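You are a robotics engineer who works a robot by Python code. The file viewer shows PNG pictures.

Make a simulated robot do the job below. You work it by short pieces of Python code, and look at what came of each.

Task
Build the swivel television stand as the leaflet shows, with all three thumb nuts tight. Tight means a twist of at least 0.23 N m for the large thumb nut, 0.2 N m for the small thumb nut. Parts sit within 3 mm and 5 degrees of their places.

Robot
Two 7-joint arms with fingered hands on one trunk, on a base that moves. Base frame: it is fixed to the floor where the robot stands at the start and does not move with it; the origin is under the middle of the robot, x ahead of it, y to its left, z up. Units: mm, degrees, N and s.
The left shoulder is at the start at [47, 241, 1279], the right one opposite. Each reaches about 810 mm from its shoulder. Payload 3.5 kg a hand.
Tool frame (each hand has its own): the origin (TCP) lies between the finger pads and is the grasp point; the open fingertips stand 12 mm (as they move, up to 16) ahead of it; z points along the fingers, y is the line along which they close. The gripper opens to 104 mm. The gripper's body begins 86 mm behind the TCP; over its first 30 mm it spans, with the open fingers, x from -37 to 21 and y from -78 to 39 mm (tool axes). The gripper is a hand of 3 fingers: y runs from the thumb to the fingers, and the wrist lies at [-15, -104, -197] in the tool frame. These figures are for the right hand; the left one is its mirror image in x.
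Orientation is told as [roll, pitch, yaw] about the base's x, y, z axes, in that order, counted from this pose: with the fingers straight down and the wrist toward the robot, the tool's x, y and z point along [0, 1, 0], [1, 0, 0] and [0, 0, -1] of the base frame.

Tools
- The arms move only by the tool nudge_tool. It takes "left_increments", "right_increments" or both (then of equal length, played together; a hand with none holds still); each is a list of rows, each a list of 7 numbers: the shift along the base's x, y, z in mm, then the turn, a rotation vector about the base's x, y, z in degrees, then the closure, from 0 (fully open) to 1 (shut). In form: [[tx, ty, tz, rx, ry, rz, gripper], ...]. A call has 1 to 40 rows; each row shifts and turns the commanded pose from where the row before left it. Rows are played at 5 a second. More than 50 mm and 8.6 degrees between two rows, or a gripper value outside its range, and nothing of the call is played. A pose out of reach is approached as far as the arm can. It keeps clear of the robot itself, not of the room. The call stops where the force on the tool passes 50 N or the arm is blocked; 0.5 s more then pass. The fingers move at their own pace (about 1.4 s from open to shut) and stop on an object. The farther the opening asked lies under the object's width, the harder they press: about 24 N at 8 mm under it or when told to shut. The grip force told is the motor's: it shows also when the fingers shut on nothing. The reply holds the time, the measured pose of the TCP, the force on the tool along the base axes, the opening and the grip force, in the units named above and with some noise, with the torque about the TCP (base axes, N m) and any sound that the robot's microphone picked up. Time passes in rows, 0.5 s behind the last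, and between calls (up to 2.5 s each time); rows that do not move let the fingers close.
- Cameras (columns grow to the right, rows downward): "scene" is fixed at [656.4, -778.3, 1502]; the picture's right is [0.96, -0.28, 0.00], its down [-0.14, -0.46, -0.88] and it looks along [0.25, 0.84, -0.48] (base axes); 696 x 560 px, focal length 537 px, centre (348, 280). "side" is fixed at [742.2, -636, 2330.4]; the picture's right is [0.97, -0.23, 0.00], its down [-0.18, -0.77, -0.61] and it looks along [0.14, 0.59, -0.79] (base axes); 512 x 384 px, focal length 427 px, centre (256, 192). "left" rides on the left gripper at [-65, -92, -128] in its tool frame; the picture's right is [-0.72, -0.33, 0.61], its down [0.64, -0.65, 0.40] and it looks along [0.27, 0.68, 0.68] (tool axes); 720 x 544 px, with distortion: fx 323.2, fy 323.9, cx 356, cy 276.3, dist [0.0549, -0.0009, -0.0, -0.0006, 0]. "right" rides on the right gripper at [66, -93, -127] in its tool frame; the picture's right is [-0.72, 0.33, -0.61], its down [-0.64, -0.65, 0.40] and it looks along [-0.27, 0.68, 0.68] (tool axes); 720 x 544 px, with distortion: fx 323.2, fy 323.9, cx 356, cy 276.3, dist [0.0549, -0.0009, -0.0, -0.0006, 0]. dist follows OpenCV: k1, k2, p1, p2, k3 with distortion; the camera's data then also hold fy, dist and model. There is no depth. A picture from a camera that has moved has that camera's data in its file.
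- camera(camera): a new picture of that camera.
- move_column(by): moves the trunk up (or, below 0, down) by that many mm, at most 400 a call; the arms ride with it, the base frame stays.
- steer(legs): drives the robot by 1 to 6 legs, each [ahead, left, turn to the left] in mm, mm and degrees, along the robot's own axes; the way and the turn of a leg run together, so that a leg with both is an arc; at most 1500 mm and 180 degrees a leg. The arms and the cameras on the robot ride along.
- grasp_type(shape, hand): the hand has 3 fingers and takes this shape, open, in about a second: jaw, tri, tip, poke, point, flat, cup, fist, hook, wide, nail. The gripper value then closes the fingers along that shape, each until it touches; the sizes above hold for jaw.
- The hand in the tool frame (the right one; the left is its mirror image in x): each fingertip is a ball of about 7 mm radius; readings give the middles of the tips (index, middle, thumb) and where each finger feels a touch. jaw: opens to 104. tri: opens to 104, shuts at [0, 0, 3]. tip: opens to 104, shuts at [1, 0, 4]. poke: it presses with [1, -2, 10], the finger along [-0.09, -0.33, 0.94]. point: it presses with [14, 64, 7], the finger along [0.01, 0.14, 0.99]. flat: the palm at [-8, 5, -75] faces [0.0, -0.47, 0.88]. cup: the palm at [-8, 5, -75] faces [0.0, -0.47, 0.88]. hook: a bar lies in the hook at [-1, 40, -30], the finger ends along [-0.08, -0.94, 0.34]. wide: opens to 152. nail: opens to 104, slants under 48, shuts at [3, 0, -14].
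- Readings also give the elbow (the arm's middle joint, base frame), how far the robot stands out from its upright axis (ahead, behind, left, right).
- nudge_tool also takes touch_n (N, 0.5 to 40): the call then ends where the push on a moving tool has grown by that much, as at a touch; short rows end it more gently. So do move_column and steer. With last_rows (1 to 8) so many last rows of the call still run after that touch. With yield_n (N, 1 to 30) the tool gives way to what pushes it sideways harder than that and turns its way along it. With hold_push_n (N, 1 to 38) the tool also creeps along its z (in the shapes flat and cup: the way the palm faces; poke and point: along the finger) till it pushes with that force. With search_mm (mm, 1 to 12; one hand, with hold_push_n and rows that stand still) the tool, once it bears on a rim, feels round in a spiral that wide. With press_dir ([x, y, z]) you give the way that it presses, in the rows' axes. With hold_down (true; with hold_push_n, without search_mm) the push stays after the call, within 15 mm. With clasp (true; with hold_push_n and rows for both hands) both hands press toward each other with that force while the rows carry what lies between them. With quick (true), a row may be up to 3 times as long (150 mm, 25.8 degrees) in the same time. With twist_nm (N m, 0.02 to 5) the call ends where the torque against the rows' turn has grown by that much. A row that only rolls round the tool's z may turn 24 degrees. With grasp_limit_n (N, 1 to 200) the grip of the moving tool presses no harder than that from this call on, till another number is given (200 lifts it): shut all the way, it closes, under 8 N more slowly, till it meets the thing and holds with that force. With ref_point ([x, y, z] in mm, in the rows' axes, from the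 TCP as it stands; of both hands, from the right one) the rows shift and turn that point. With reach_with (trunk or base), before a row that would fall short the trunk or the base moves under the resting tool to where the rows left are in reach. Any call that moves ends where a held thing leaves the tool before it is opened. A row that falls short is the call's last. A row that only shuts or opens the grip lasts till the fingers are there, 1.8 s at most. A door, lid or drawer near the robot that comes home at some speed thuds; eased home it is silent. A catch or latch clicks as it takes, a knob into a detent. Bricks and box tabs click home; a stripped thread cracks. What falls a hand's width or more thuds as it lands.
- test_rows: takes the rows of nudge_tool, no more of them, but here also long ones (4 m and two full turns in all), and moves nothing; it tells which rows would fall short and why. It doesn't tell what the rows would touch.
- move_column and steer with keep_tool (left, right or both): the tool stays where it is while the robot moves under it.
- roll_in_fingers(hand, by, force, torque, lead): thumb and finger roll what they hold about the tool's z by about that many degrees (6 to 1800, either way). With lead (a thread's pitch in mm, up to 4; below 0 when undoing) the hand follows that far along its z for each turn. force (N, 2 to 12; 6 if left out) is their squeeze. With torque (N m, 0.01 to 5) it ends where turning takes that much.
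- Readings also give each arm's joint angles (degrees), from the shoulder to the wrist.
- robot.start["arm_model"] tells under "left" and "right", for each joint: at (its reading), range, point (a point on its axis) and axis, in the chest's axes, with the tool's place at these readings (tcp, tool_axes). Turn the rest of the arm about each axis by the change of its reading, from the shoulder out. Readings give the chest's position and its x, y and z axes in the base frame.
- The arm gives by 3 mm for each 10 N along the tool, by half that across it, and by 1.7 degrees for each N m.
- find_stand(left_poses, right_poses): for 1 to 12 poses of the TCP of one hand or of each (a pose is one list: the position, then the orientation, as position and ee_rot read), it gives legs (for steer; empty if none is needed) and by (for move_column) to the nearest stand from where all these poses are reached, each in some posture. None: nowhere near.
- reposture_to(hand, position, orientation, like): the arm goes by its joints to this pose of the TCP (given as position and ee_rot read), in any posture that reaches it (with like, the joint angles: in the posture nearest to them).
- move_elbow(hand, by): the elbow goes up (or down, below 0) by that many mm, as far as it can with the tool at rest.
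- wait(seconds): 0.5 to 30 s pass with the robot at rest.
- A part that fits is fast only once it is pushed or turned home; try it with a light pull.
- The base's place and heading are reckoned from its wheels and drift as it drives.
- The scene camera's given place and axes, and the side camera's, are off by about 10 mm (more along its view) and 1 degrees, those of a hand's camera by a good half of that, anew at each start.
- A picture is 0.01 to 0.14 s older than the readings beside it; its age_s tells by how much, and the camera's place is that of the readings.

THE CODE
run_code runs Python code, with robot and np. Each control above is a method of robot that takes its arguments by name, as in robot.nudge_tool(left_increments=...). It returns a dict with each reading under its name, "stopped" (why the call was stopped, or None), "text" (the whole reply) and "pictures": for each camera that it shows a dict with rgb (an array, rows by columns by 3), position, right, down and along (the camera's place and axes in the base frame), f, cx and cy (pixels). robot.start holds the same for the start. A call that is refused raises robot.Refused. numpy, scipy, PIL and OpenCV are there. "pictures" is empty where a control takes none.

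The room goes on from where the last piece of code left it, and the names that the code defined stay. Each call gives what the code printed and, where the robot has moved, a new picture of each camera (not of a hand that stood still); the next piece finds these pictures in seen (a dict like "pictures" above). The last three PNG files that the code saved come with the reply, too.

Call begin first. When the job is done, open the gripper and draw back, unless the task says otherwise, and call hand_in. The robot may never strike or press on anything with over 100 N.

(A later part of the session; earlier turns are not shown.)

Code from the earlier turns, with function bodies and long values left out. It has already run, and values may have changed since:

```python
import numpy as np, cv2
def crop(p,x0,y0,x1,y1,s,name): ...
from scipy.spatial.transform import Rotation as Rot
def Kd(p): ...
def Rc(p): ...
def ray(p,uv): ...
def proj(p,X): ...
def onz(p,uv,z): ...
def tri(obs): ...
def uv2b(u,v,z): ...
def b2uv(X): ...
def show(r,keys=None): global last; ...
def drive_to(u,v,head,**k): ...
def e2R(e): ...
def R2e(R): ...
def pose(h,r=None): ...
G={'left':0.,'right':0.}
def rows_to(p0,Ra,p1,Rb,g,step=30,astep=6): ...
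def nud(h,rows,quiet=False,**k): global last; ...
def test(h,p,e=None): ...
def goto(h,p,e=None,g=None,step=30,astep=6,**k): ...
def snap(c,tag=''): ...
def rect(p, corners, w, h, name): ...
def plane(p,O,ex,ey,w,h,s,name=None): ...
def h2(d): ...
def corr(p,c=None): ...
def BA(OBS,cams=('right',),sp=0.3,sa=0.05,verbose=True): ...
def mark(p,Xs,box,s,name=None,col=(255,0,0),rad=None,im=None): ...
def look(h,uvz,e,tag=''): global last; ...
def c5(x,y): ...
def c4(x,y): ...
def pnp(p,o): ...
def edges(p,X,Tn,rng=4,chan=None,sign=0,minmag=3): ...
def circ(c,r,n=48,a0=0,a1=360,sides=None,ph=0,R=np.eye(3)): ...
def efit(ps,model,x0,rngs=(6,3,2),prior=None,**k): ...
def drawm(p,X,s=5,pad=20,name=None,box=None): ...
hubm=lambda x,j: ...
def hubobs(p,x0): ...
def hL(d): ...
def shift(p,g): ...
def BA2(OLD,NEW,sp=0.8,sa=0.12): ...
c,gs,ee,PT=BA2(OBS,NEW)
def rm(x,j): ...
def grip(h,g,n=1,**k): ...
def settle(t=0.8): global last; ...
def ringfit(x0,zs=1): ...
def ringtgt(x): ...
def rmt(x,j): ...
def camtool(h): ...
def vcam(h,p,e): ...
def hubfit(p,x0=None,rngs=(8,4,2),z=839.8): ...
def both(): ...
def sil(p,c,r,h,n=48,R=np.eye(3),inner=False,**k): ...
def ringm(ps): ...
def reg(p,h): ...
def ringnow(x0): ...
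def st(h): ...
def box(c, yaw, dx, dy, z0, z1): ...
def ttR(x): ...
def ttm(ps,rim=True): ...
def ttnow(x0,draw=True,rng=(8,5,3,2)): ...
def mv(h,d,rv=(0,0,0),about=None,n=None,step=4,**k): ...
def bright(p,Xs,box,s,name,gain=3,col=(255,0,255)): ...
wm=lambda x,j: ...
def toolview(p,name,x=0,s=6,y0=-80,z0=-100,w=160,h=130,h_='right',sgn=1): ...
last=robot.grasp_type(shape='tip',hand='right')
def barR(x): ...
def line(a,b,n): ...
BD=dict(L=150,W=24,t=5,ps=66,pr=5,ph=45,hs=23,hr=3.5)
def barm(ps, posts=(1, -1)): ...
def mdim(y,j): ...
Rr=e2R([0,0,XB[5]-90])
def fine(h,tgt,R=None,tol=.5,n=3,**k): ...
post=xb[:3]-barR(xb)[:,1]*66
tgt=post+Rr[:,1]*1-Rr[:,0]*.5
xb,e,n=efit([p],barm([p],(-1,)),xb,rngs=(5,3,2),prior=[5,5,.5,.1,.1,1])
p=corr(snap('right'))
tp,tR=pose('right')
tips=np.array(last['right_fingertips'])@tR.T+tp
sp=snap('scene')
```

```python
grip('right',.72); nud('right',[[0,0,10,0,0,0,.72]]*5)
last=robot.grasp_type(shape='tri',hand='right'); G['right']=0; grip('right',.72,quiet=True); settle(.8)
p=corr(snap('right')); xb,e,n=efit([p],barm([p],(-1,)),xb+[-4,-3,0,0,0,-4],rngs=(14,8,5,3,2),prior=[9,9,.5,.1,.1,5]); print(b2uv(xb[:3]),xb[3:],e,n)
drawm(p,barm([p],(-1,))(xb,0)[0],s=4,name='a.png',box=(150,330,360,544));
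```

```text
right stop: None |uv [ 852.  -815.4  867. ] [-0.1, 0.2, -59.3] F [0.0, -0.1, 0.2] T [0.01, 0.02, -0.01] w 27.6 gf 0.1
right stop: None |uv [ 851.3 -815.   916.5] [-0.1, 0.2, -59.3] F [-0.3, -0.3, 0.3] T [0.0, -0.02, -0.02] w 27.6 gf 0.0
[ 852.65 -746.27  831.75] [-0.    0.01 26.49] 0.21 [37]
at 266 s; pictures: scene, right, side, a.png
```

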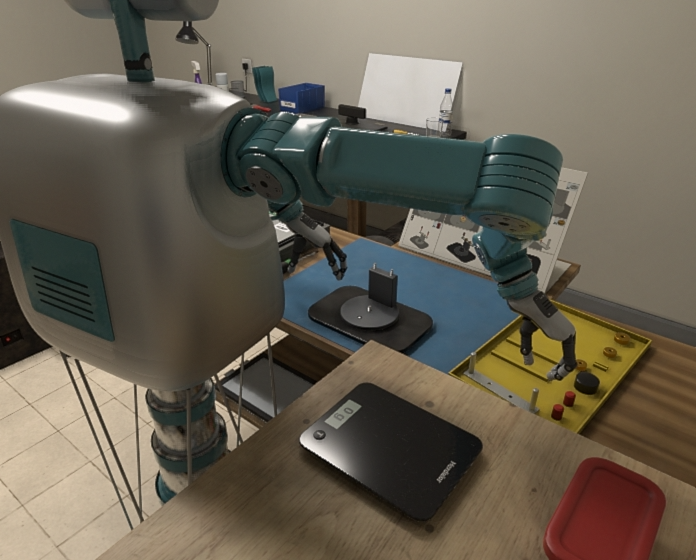

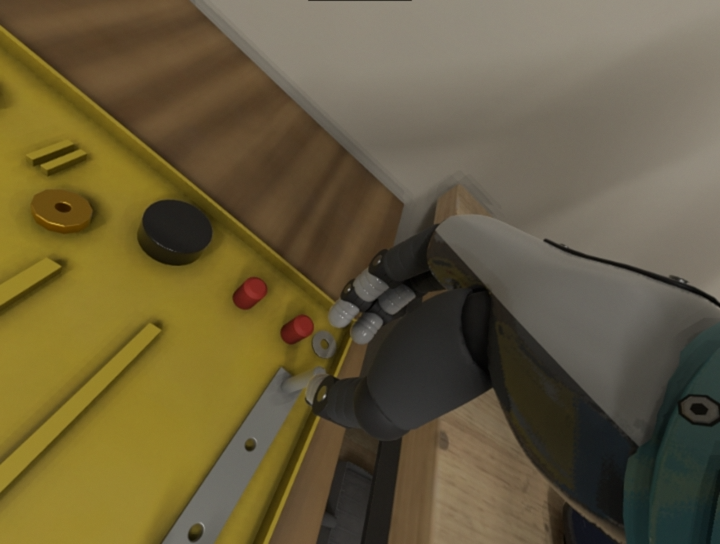

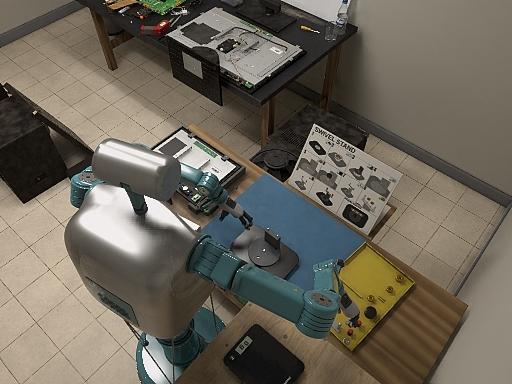

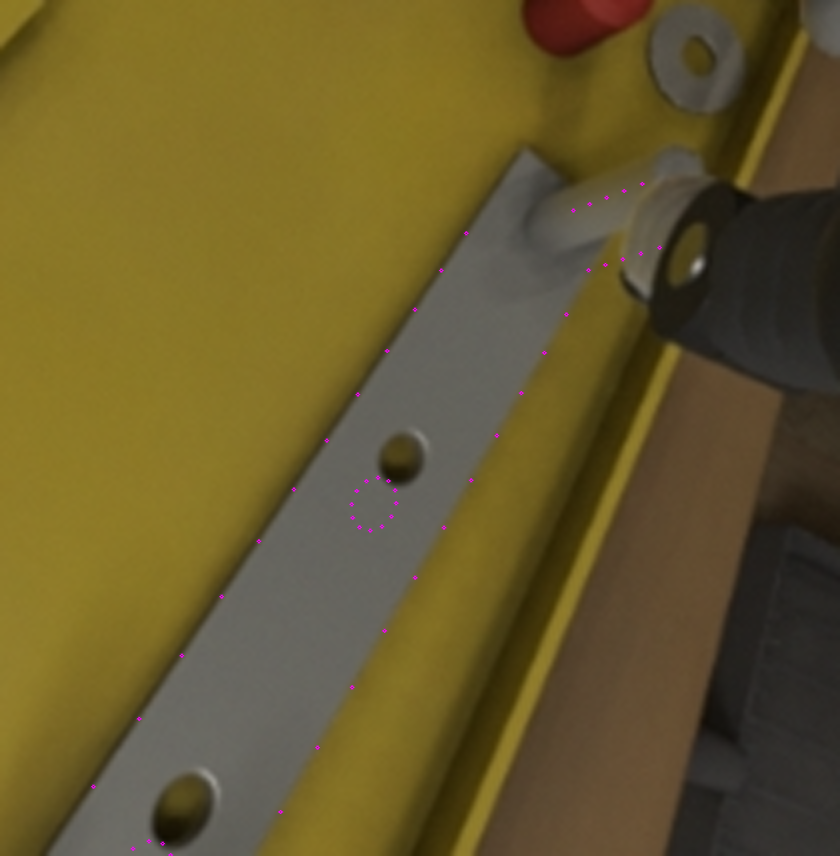

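```python
h1=onz(p,(150+402/4-.4,330+457/4-.4),830.5); h2_=onz(p,(150+185/4-.4,330+807/4-.4),830.5)
xb=np.array([*(h1+h2_)/2,0,0,26.5])
def barfit(xb,rngs=(4,3,2),prior=[5,5,.5,.1,.1,2],posts=(-1,)):
    p=corr(snap('right')); xb,e,n=efit([p],barm([p],posts),xb,rngs=rngs,prior=prior); tp,tR=pose('right')
    print('bar',b2uv(xb[:3]),xb[3:],e,n,'post in tool',tR.T@(xb[:3]-barR(xb)[:,1]*66-tp),'centre in tool',tR.T@(xb[:3]-tp)); drawm(p,barm([p],posts)(xb,0)[0],s=4,name='a.png'); return xb
xb=barfit(xb); Rr=e2R([0,0,xb[5]-90]); post=xb[:3]-barR(xb)[:,1]*66; tgt=post+Rr[:,1]*2
goto('right',[tgt[0],tgt[1],893],Rr,step=10); fine('right',[tgt[0],tgt[1],865],Rr,touch_n=5); xb=barfit(xb)
```

```text
bar [ 851.12 -753.25  830.59] [-0.    0.   26.47] 0.11 [58] post in tool [-10.66   4.47  85.82] centre in tool [ -5.79 -61.35  86.04]
right stop: None |uv [ 840.6 -821.   893.3] [0.3, -0.1, -63.4] F [0.5, 0.0, 0.0] T [0.0, -0.01, 0.03] w 30.1 gf 0.0
right stop: None |uv [ 840.3 -818.8  865. ] [-0.4, -0.1, -63.5] F [0.3, 1.6, 0.0] T [0.0, -0.01, 0.03] w 30.1 gf 0.0
bar [ 849.79 -751.65  830.62] [-0.    0.01 26.48] 0.07 [45] post in tool [-1.51 -1.85 34.39] centre in tool [ -1.49 -67.85  34.27]
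at 272 s; pictures: scene, right, side, a.png
```

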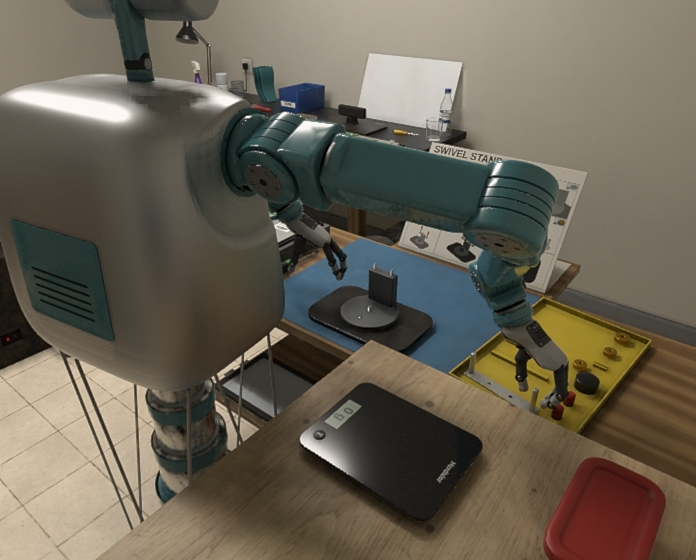

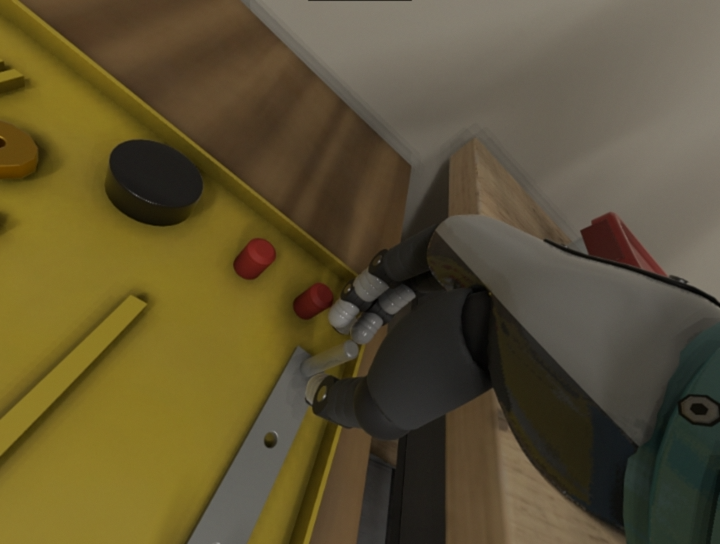

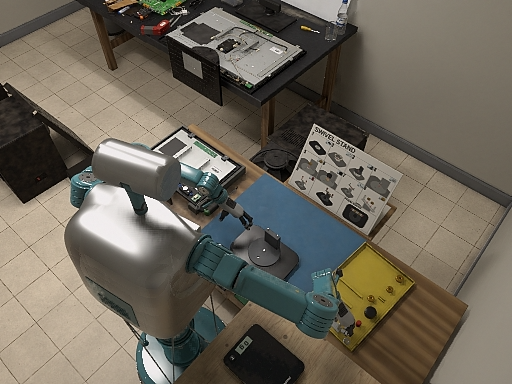

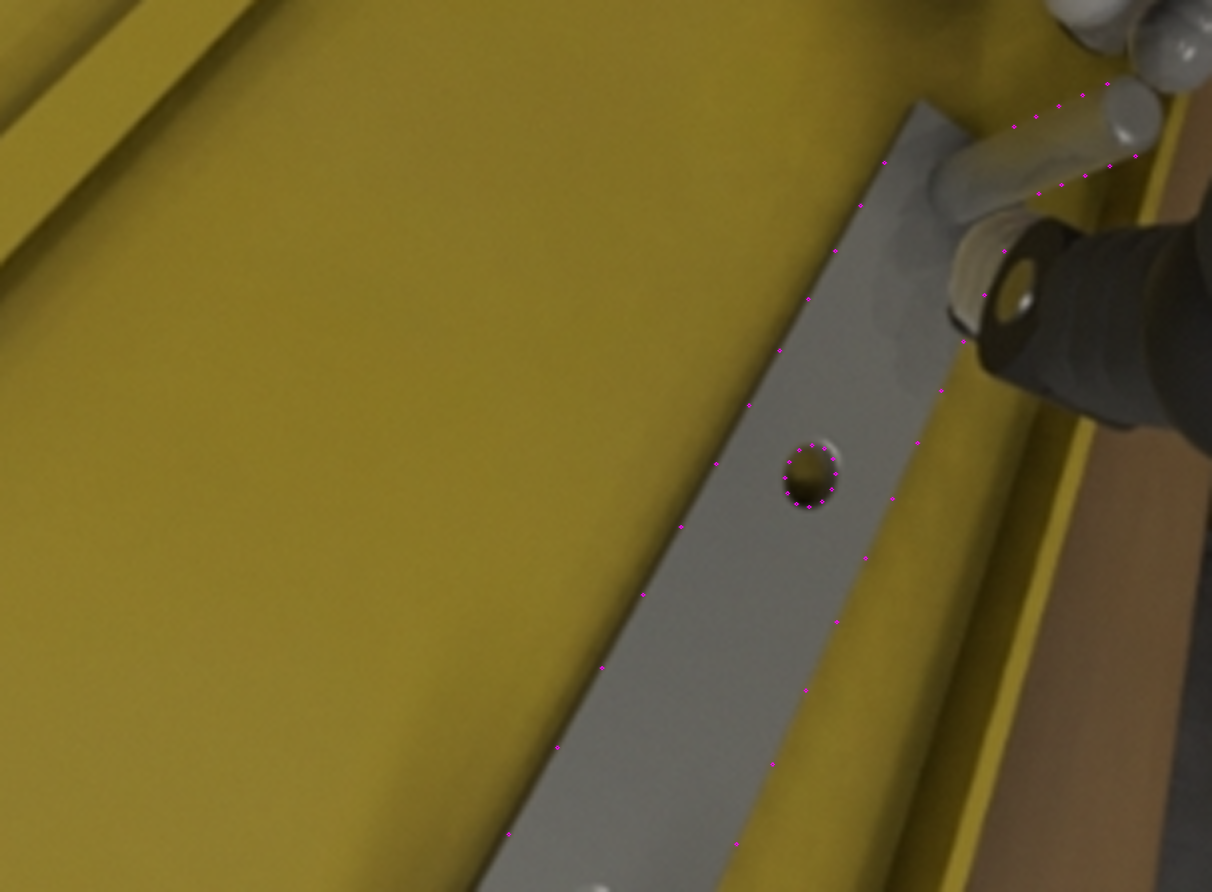

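```python
def tt(h='right'): print('tips',last[h+'_fingertips'],'touch',last.get(h+'_touch'),'meanF',last.get(h+'_mean force'))
mv('right',-Rr[:,0]*2.0); settle(.5)
grip('right',1,grasp_limit_n=16); tt(); settle(1.5); st('right'); tt()
if last['right_grip_force']>8:
    nud('right',[[0,0,3,0,0,0,1]]*5); settle(1.2); st('right'); tt()
    xb2=barfit(xb+[0,0,13,0,0,0],rngs=(12,8,5,3,2),prior=[5,5,5,5,5,5])
sp=snap('scene'); mark(sp,[],(440,310,600,440),6,'b.png');
```

```text
right stop: None |uv [ 838.3 -818.3  864. ] [-0.4, -0.1, -63.5] F [-0.5, 0.2, -0.1] T [0.0, 0.01, 0.0] w 30.1 gf 0.0
right stop: None |uv [ 838.4 -818.2  863.8] [-0.4, -0.1, -63.5] F [0.0, 0.4, 0.1] T [-0.02, 0.01, -0.01] w 3.4 gf 11.3
tips [[8.0, 6.1, 3.8], [-9.4, 3.8, 2.8], [-0.5, -10.3, 2.1]] touch [[5.1, 2.7, 4.5], [-3.0, 3.5, 2.9], [0.8, -3.9, 1.6]] meanF [0.1, 0.13, 0.08]
right stop: None |uv [ 838.3 -818.3  864. ] [-0.4, -0.1, -63.5] F [-0.1, 1.4, 0.1] T [-0.03, -0.02, 0.02] w 0.0 gf 11.1
tips [[8.6, 5.6, 4.8], [-9.7, 2.4, 3.2], [-0.7, -9.4, 2.0]] touch [[5.1, 4.3, 4.6], [-4.1, 1.9, 2.6], [2.0, -3.3, 2.5]] meanF [-0.26, 0.39, 0.12]
right stop: None |uv [ 839.2 -819.3  879.9] [-0.4, -0.1, -63.5] F [-0.9, 0.3, -0.7] T [0.02, 0.03, -0.01] w 0.0 gf 15.7
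right stop: None |uv [ 839.1 -819.3  879.7] [-0.4, -0.1, -63.5] F [0.7, -0.9, -0.8] T [0.02, 0.04, -0.02] w 0.0 gf 15.3
tips [[8.1, 0.7, 3.3], [-8.8, 0.3, 1.8], [0.0, -3.4, 1.3]] touch [[5.6, 4.7, -3.3], [-4.7, 4.8, -2.1], [0.2, 1.2, 1.2]] meanF [-0.26, -0.12, -0.77]
bar [ 851.33 -750.38  843.26] [-0.42 -4.3  30.37] 0.39 [15] post in tool [ 5.3  -4.24 33.48] centre in tool [  0.95 -70.04  36.31]
at 279 s; pictures: scene, right, side, a.png, b.png
```

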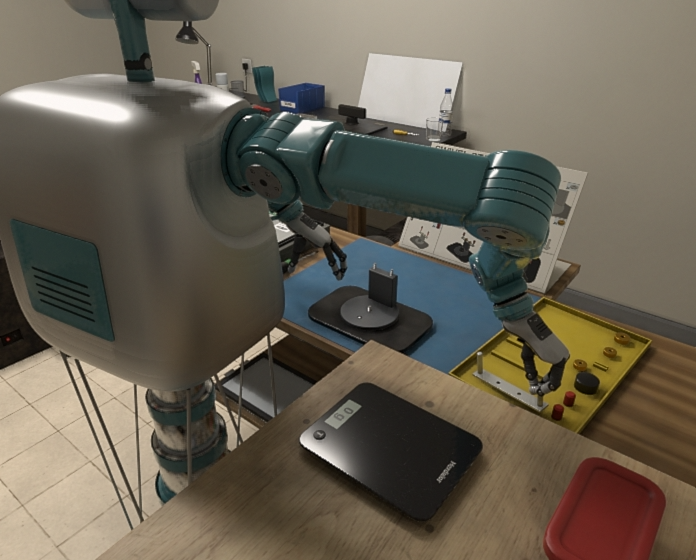

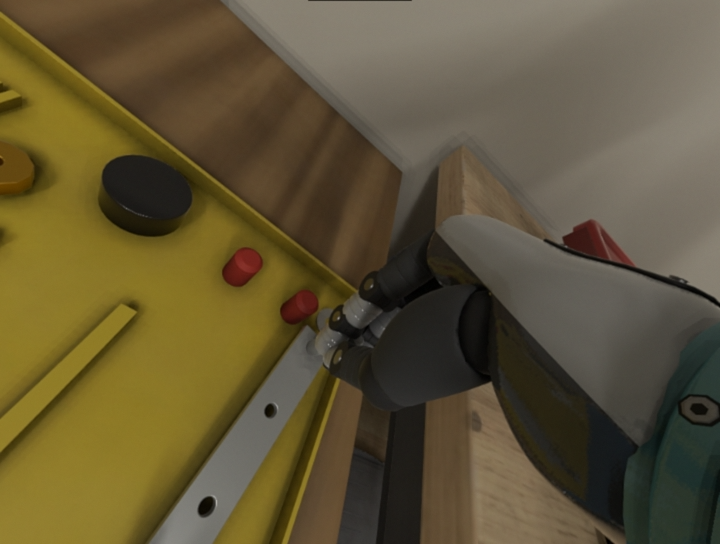

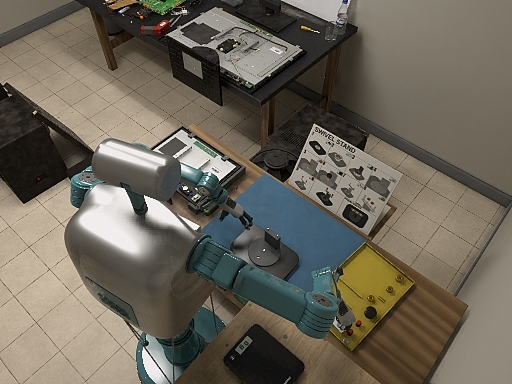

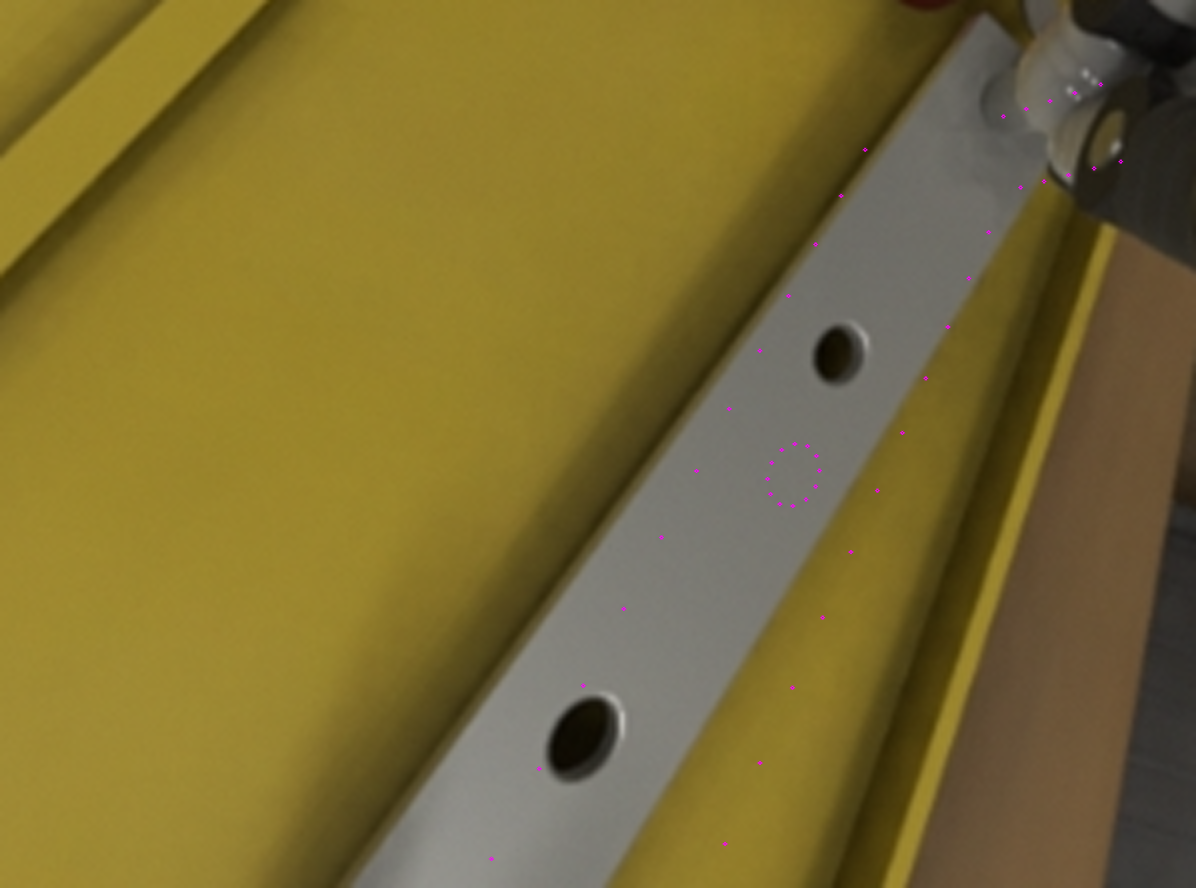

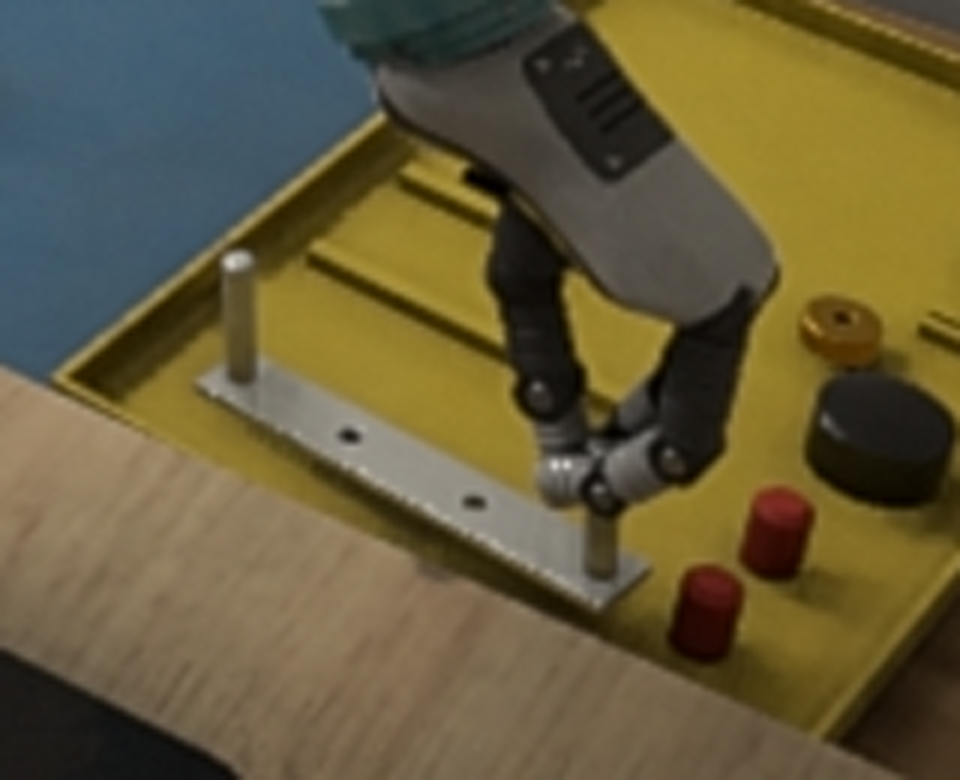

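```python
settle(.5); st('right'); tt()
p=corr(snap('right')); sp=corr(shift(snap('scene'),gs))
def c6(x,y): return (440+x/6-.42,310+y/6-.42)
A=tri([(p,(270.5,410.8)),(sp,c6(474,501))]); B_=tri([(p,(206.3,505.5)),(sp,c6(349,435))]); print(b2uv(A[0]),A[1],b2uv(B_[0]),B_[1])
c=(A[0]+B_[0])/2; d=B_[0]-A[0]; yaw=np.degrees(np.arctan2(d[1],d[0]))-90; sl=np.degrees(np.arcsin(d[2]/np.linalg.norm(d))); print(yaw,sl)
a=np.radians(yaw); xb2=barfit(np.array([*c,sl*np.cos(a),sl*np.sin(a),yaw]),rngs=(6,4,3,2),prior=[5,5,5,5,5,5],posts=())
print(b2uv(xb2[:3]+barR(xb2)[:,1]*78),b2uv(xb2[:3]-barR(xb2)[:,1]*78))
```

```text
right stop: None |uv [ 839.1 -819.3  879.7] [-0.4, -0.1, -63.5] F [-0.2, 0.8, -0.4] T [0.02, 0.0, 0.03] w 0.0 gf 15.8
tips [[8.1, 0.7, 3.3], [-8.8, 0.3, 1.8], [0.0, -3.4, 1.3]] touch [[5.1, 4.7, -3.4], [-4.3, 4.9, -2.3], [-0.4, 1.6, 1.0]] meanF [0.05, 0.03, -0.39]
[ 848.38 -789.31  842.9 ] [1.0, 1.0] [ 859.51 -744.74  837.4 ] [0.8, 0.8]
21.986682177742466 -6.8268490345180375
bar [ 854.07 -766.03  840.45] [-8.66 -6.01 24.07] 0.31 [51] post in tool [ 3.22  9.83 27.39] centre in tool [  6.26 -55.05  39.11]
[ 870.16 -691.01  826.43] [ 837.98 -841.06  854.46]
at 280 s; pictures: scene, side, a.png
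```

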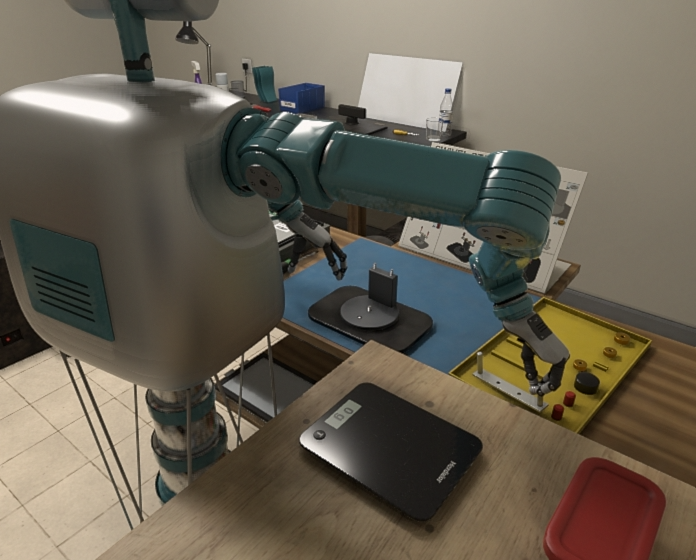

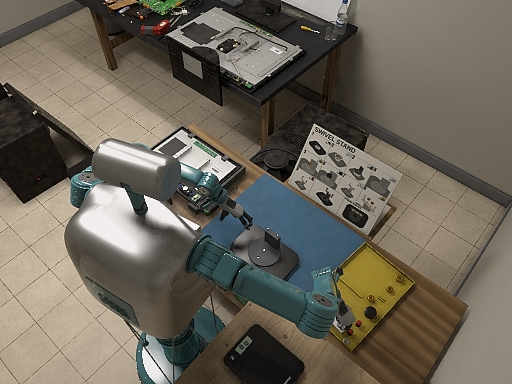

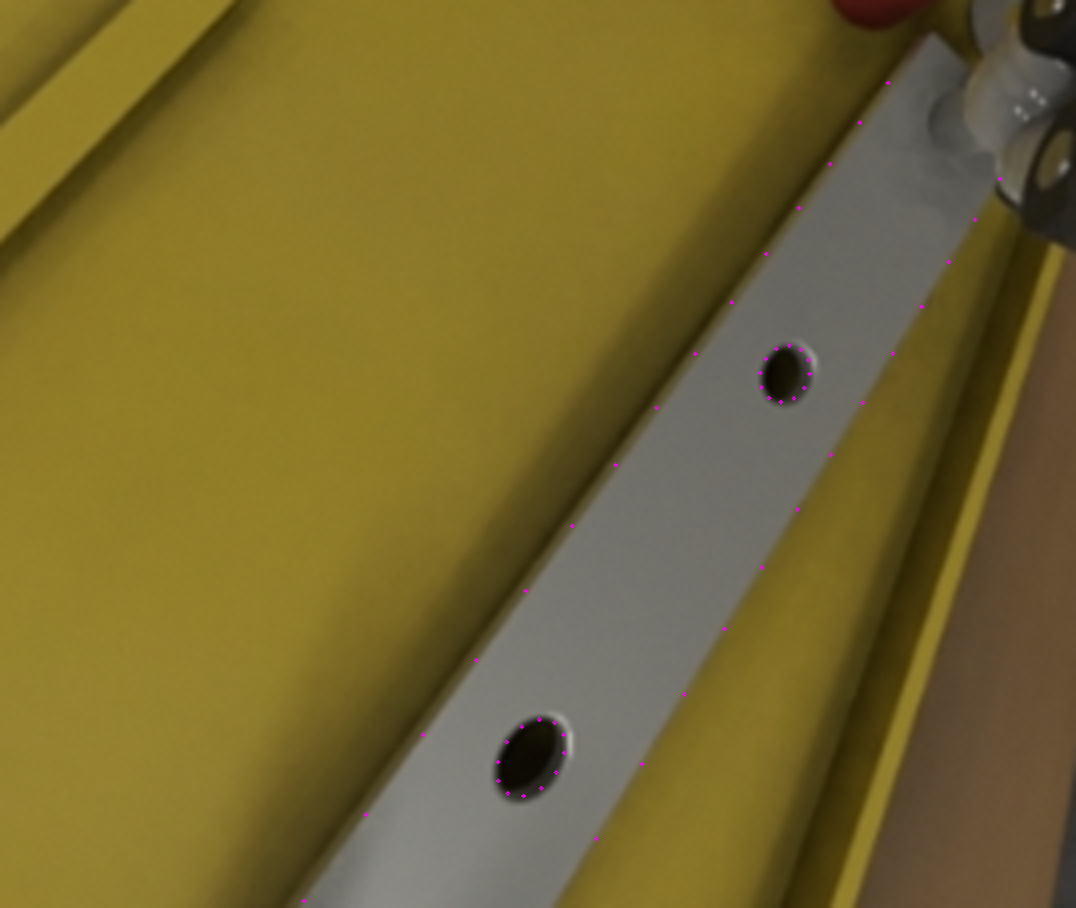

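```python
nud('right',[[*uv2b(.5,.5,3.3),0,0,0,1]]*4); settle(.8); st('right'); tt()
def c_in_tool(xb): tp,tR=pose('right'); return tR.T@(xb[:3]-tp),tR.T@barR(xb)
xb2=barfit(xb2+[0,2,7,-4,-2,0],rngs=(14,8,6,4,3,2),prior=[5,5,5,5,5,5],posts=())
print(b2uv(xb2[:3]+barR(xb2)[:,1]*78),b2uv(xb2[:3]-barR(xb2)[:,1]*78))
sp=snap('scene'); mark(sp,[],(440,310,600,440),5,'b.png');
```

```text
right stop: None |uv [ 840.6 -817.   893.9] [-0.4, -0.1, -63.5] F [0.0, -0.6, -0.9] T [0.0, 0.0, 0.01] w 0.0 gf 15.9
right stop: None |uv [ 840.8 -817.1  893.7] [-0.4, -0.1, -63.5] F [-0.6, -1.2, -0.4] T [0.01, 0.02, -0.01] w 0.0 gf 15.7
tips [[8.1, 0.7, 3.3], [-8.8, 0.3, 1.8], [0.0, -3.4, 1.3]] touch [[4.6, 5.2, -3.0], [-4.8, 4.9, -2.4], [-0.1, 1.1, 1.2]] meanF [-0.08, -0.26, -0.78]
bar [ 856.67 -768.8   848.06] [-14.4  -10.42  24.89] 0.26 [53] post in tool [ 5.53 12.56 25.84] centre in tool [  8.02 -50.39  45.49]
[ 871.68 -695.91  824.69] [ 841.65 -841.68  871.44]
at 282 s; pictures: scene, right, side, a.png, b.png
```

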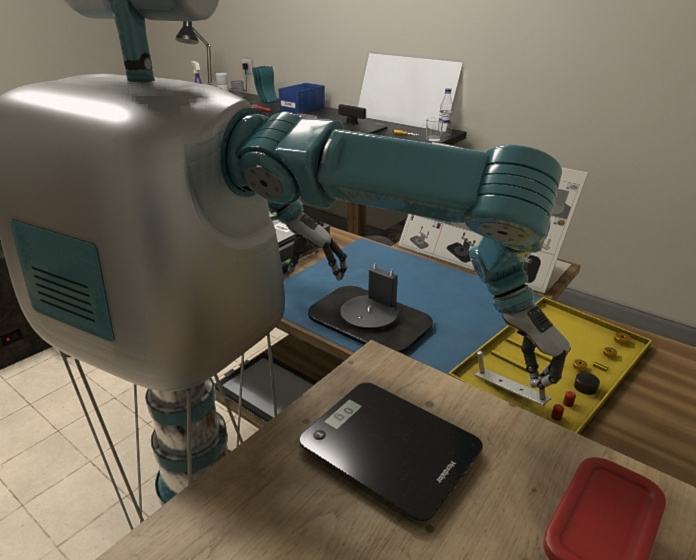

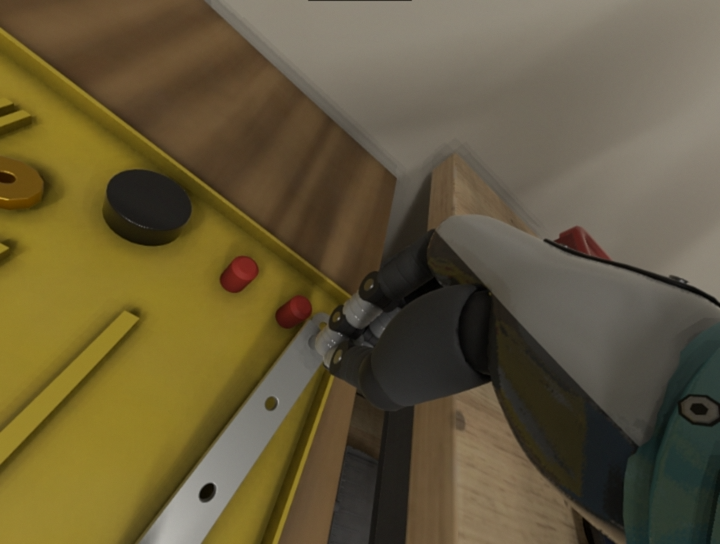

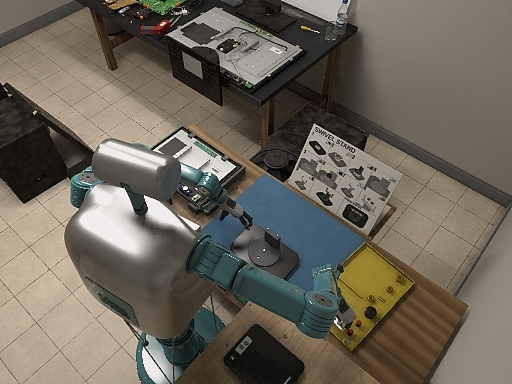

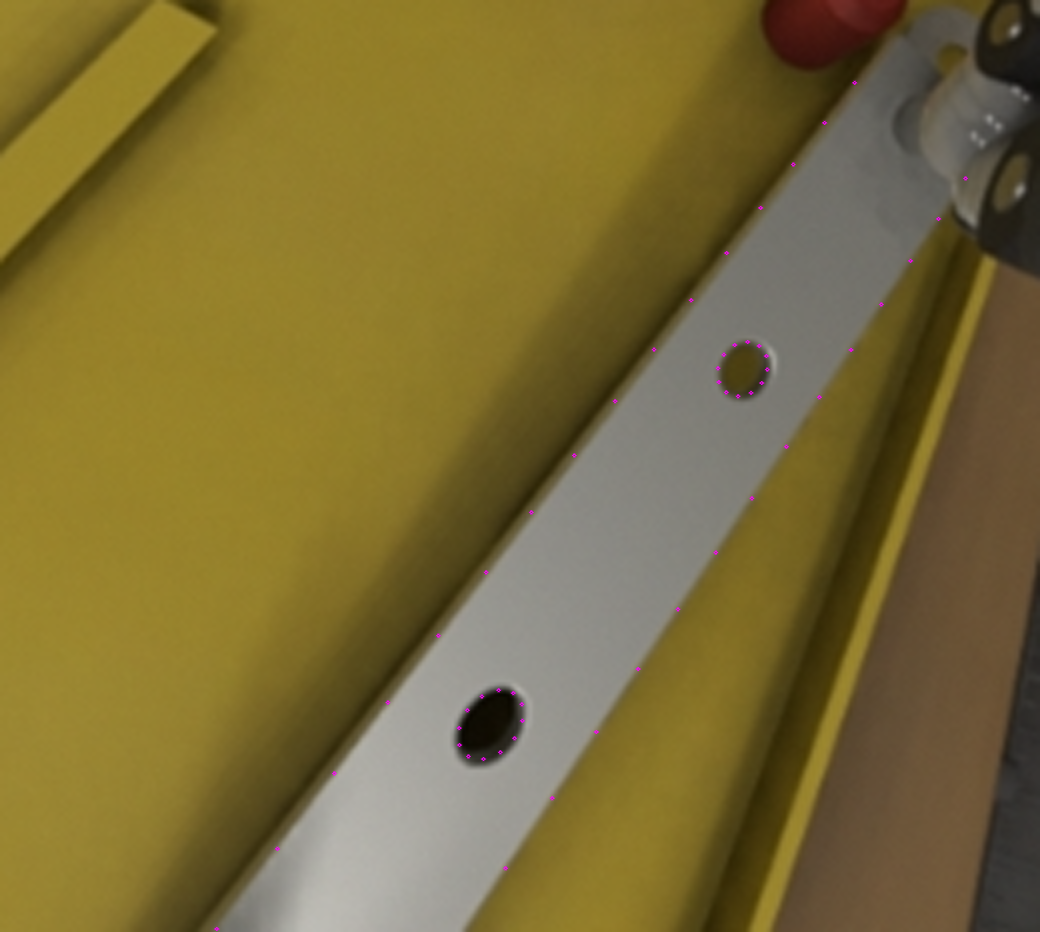

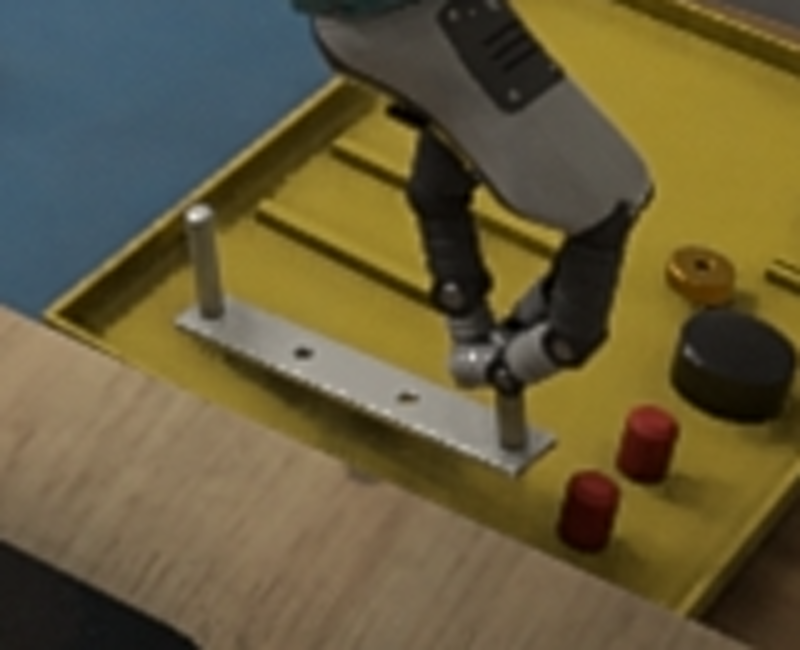

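```python
def path(h,poses,**k):
    tp,tR=pose(h); rows=[]
    for p_,R_p in poses:
        rows.append([*(p_-tp),*Rot.from_matrix(R_p@tR.T).as_rotvec(degrees=True),G[h]]); tp,tR=p_,R_p
    return nud(h,rows,**k)
tp0,tR0=pose('right'); P0=uv2b(872,-698,tp0[2]); P1=uv2b(894,-745,tp0[2]); DY=96
def sw(t):
    Rz=Rot.from_euler('z',DY*t,degrees=True).as_matrix(); return P0+(P1-P0)*t**2+Rz@(tp0-P0),Rz@tR0
path('right',[sw(t) for t in np.linspace(0,.5,21)[1:]],touch_n=5); settle(.8); tt()
sp=snap('scene'); mark(sp,[],(440,300,600,430),5,'b.png');
```

```text
right stop: None |uv [ 945.  -813.3  894.9] [0.0, 0.2, -15.4] F [-0.1, -0.1, -0.8] T [-0.05, 0.0, -0.02] w 0.0 gf 15.4
tips [[8.1, 0.7, 3.3], [-8.8, 0.3, 1.8], [0.0, -3.4, 1.3]] touch [[5.1, 5.4, -3.9], [-5.1, 5.2, -1.2], [0.4, 0.5, 1.0]] meanF [0.23, -0.1, -0.43]
at 287 s; pictures: scene, right, side, b.png
```

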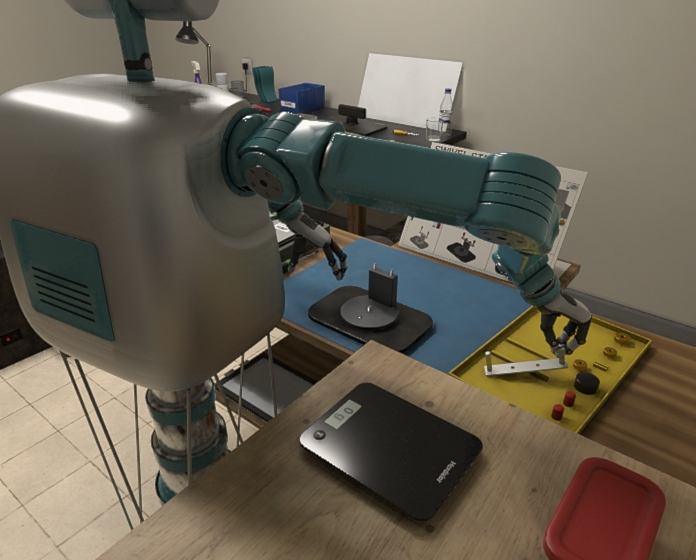

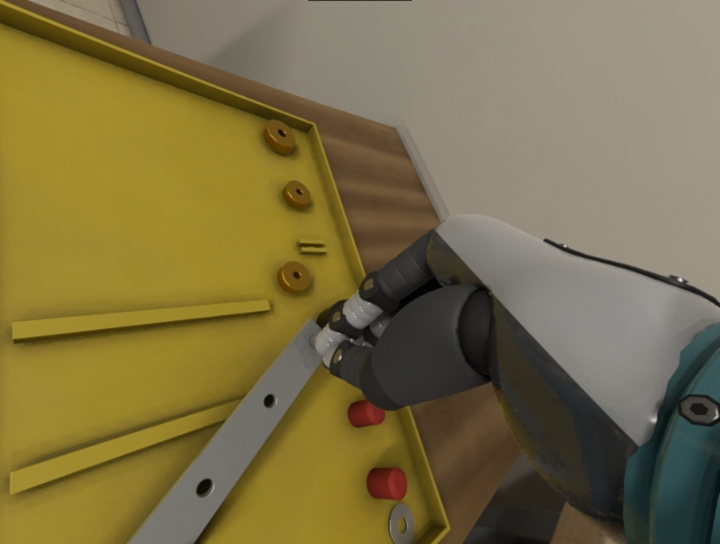

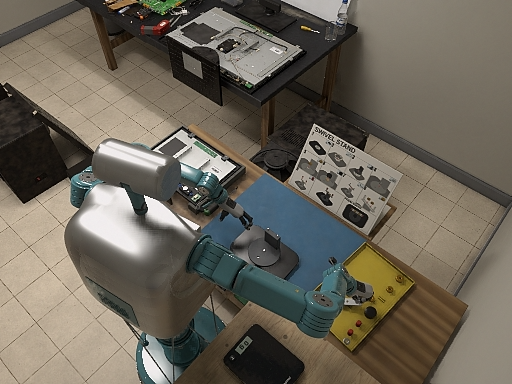

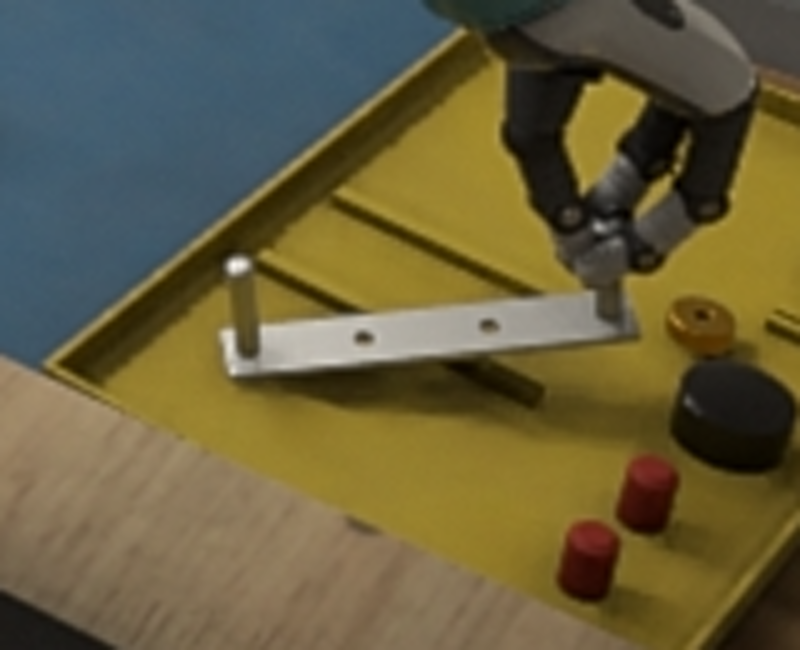

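```python
path('right',[sw(t) for t in np.linspace(.5,1,21)[1:]],touch_n=5); settle(.8); tt()
tp,tR=pose('right'); Rb=tR@tR0.T@barR(xb2); ey=Rb[:,1]; yaw=np.degrees(np.arctan2(ey[1],ey[0]))-90; a=np.radians(yaw)
xb3=barfit(np.array([*(tp+tR@tR0.T@(xb2[:3]-tp0)),-15*np.cos(a),-15*np.sin(a),yaw]),rngs=(12,8,6,4,3,2),prior=[5,5,5,5,5,5],posts=())
print(b2uv(xb3[:3]+barR(xb3)[:,1]*78),b2uv(xb3[:3]-barR(xb3)[:,1]*78))
sp=snap('scene'); mark(sp,[],(460,290,620,420),5,'b.png');
```

```text
right stop: None |uv [1015.9 -762.7  892.6] [-0.7, 0.0, 32.3] F [0.0, 0.4, -1.2] T [-0.03, 0.02, -0.05] w 0.0 gf 15.9
tips [[8.1, 0.7, 3.3], [-8.8, 0.3, 1.8], [0.0, -3.4, 1.3]] touch [[4.9, 5.0, -3.5], [-5.1, 5.4, -2.1], [-0.1, -0.1, 1.1]] meanF [-0.12, 0.11, -0.87]
bar [ 965.94 -748.6   846.47] [   6.67  -13.13 -239.19] 0.57 [31] post in tool [ 9.89 13.34 29.57] centre in tool [ 11.39 -50.49  46.3 ]
[ 890.79 -741.94  826.69] [1041.1  -755.25  866.25]
at 292 s; pictures: scene, right, side, a.png, b.png
```

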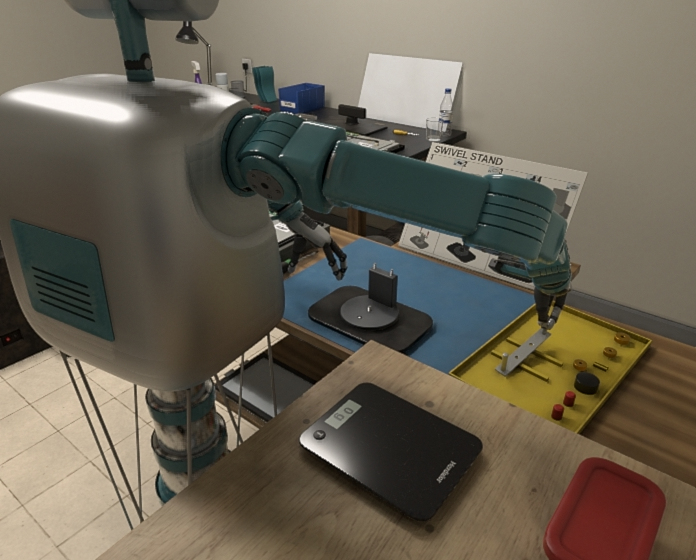

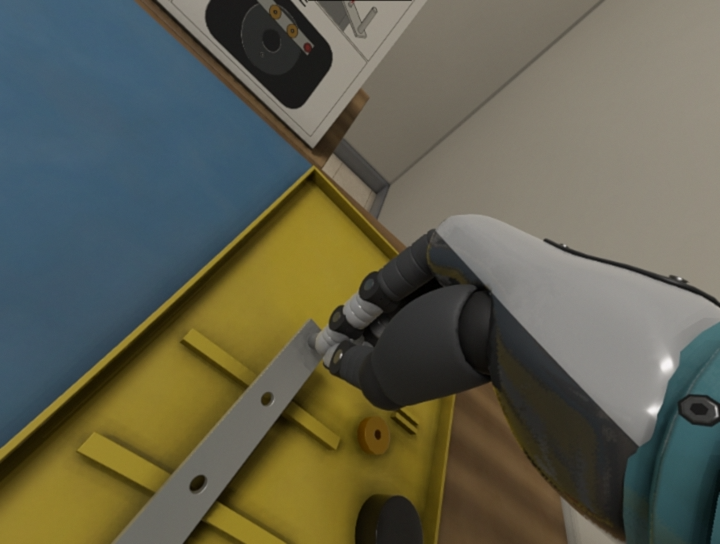

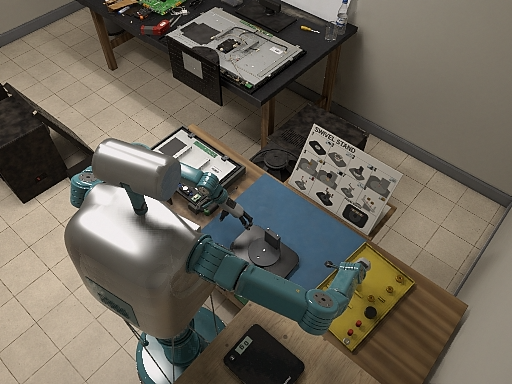

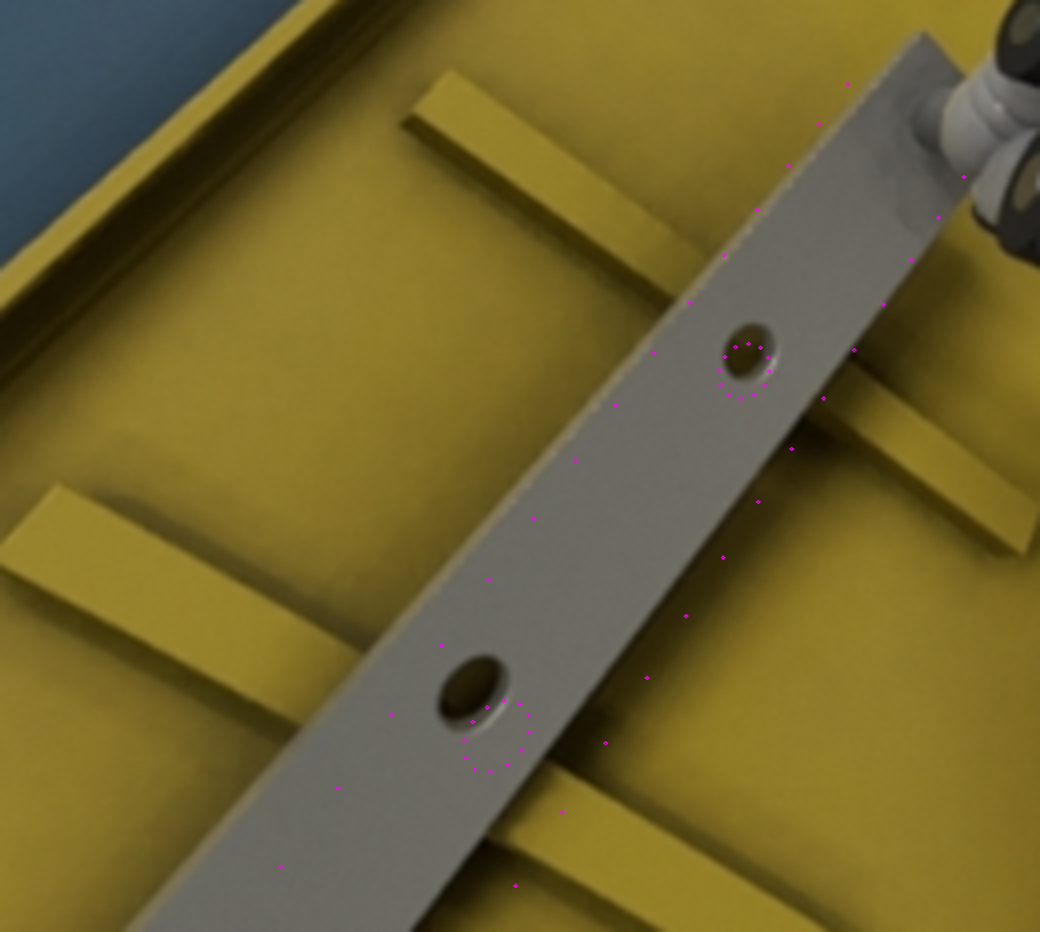

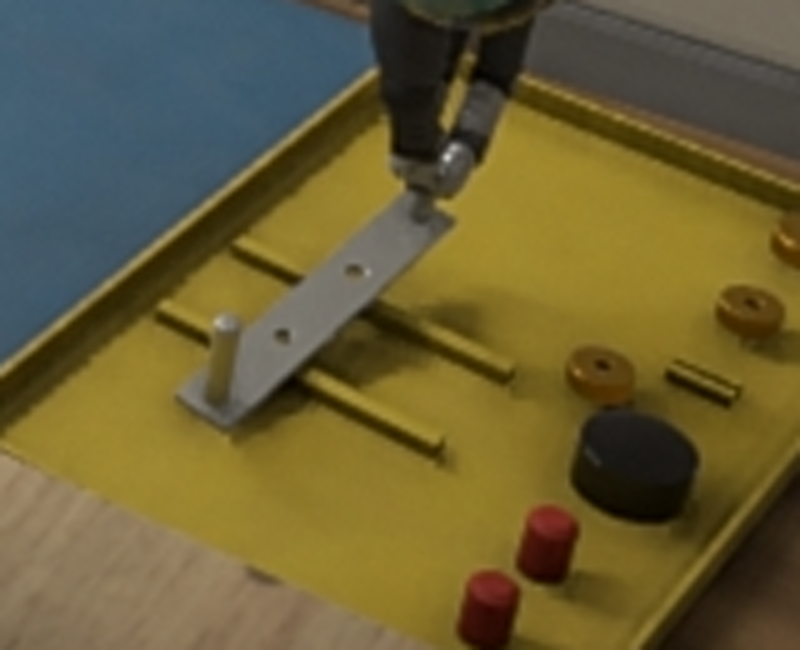

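```python
tp,tR=pose('right'); mv('right',tR[:,1]*5+[0,0,-20],step=2,touch_n=3.5); settle(.8); st('right'); tt()
sp=snap('scene'); mark(sp,[],(470,300,600,400),7,'a.png')
grip('right',.9); settle(.5); tt()
sp=snap('scene'); mark(sp,[],(470,300,600,400),7,'b.png');
```

```text
right stop: None |uv [1020.3 -763.7  872.2] [-0.7, 0.0, 32.2] F [0.3, 0.4, 2.1] T [-0.06, 0.02, -0.02] w 0.0 gf 11.5
right stop: None |uv [1020.3 -763.4  872.2] [-0.7, 0.0, 32.2] F [1.4, 0.2, 0.3] T [-0.03, 0.03, 0.02] w 0.0 gf 11.7
tips [[9.1, 1.0, 3.2], [-8.8, 0.3, 1.8], [1.0, -3.3, 0.6]] touch [[5.3, 5.1, -2.4], [-4.2, 5.4, -1.9], [-0.8, 0.6, 0.9]] meanF [0.62, 0.22, 0.6]
right stop: None |uv [1020.2 -763.2  872.7] [-0.7, -0.1, 32.2] F [0.7, 0.1, 0.6] T [-0.02, 0.0, 0.01] w 13.2 gf 0.1
tips [[9.0, 12.6, 3.5], [-9.2, 13.6, 3.9], [-0.6, -14.0, 2.7]] touch [[4.5, 19.0, -1.3], [-4.0, 19.7, -0.1], None] meanF [0.58, 0.65, 0.18]
at 298 s; pictures: scene, right, side, a.png, b.png
```

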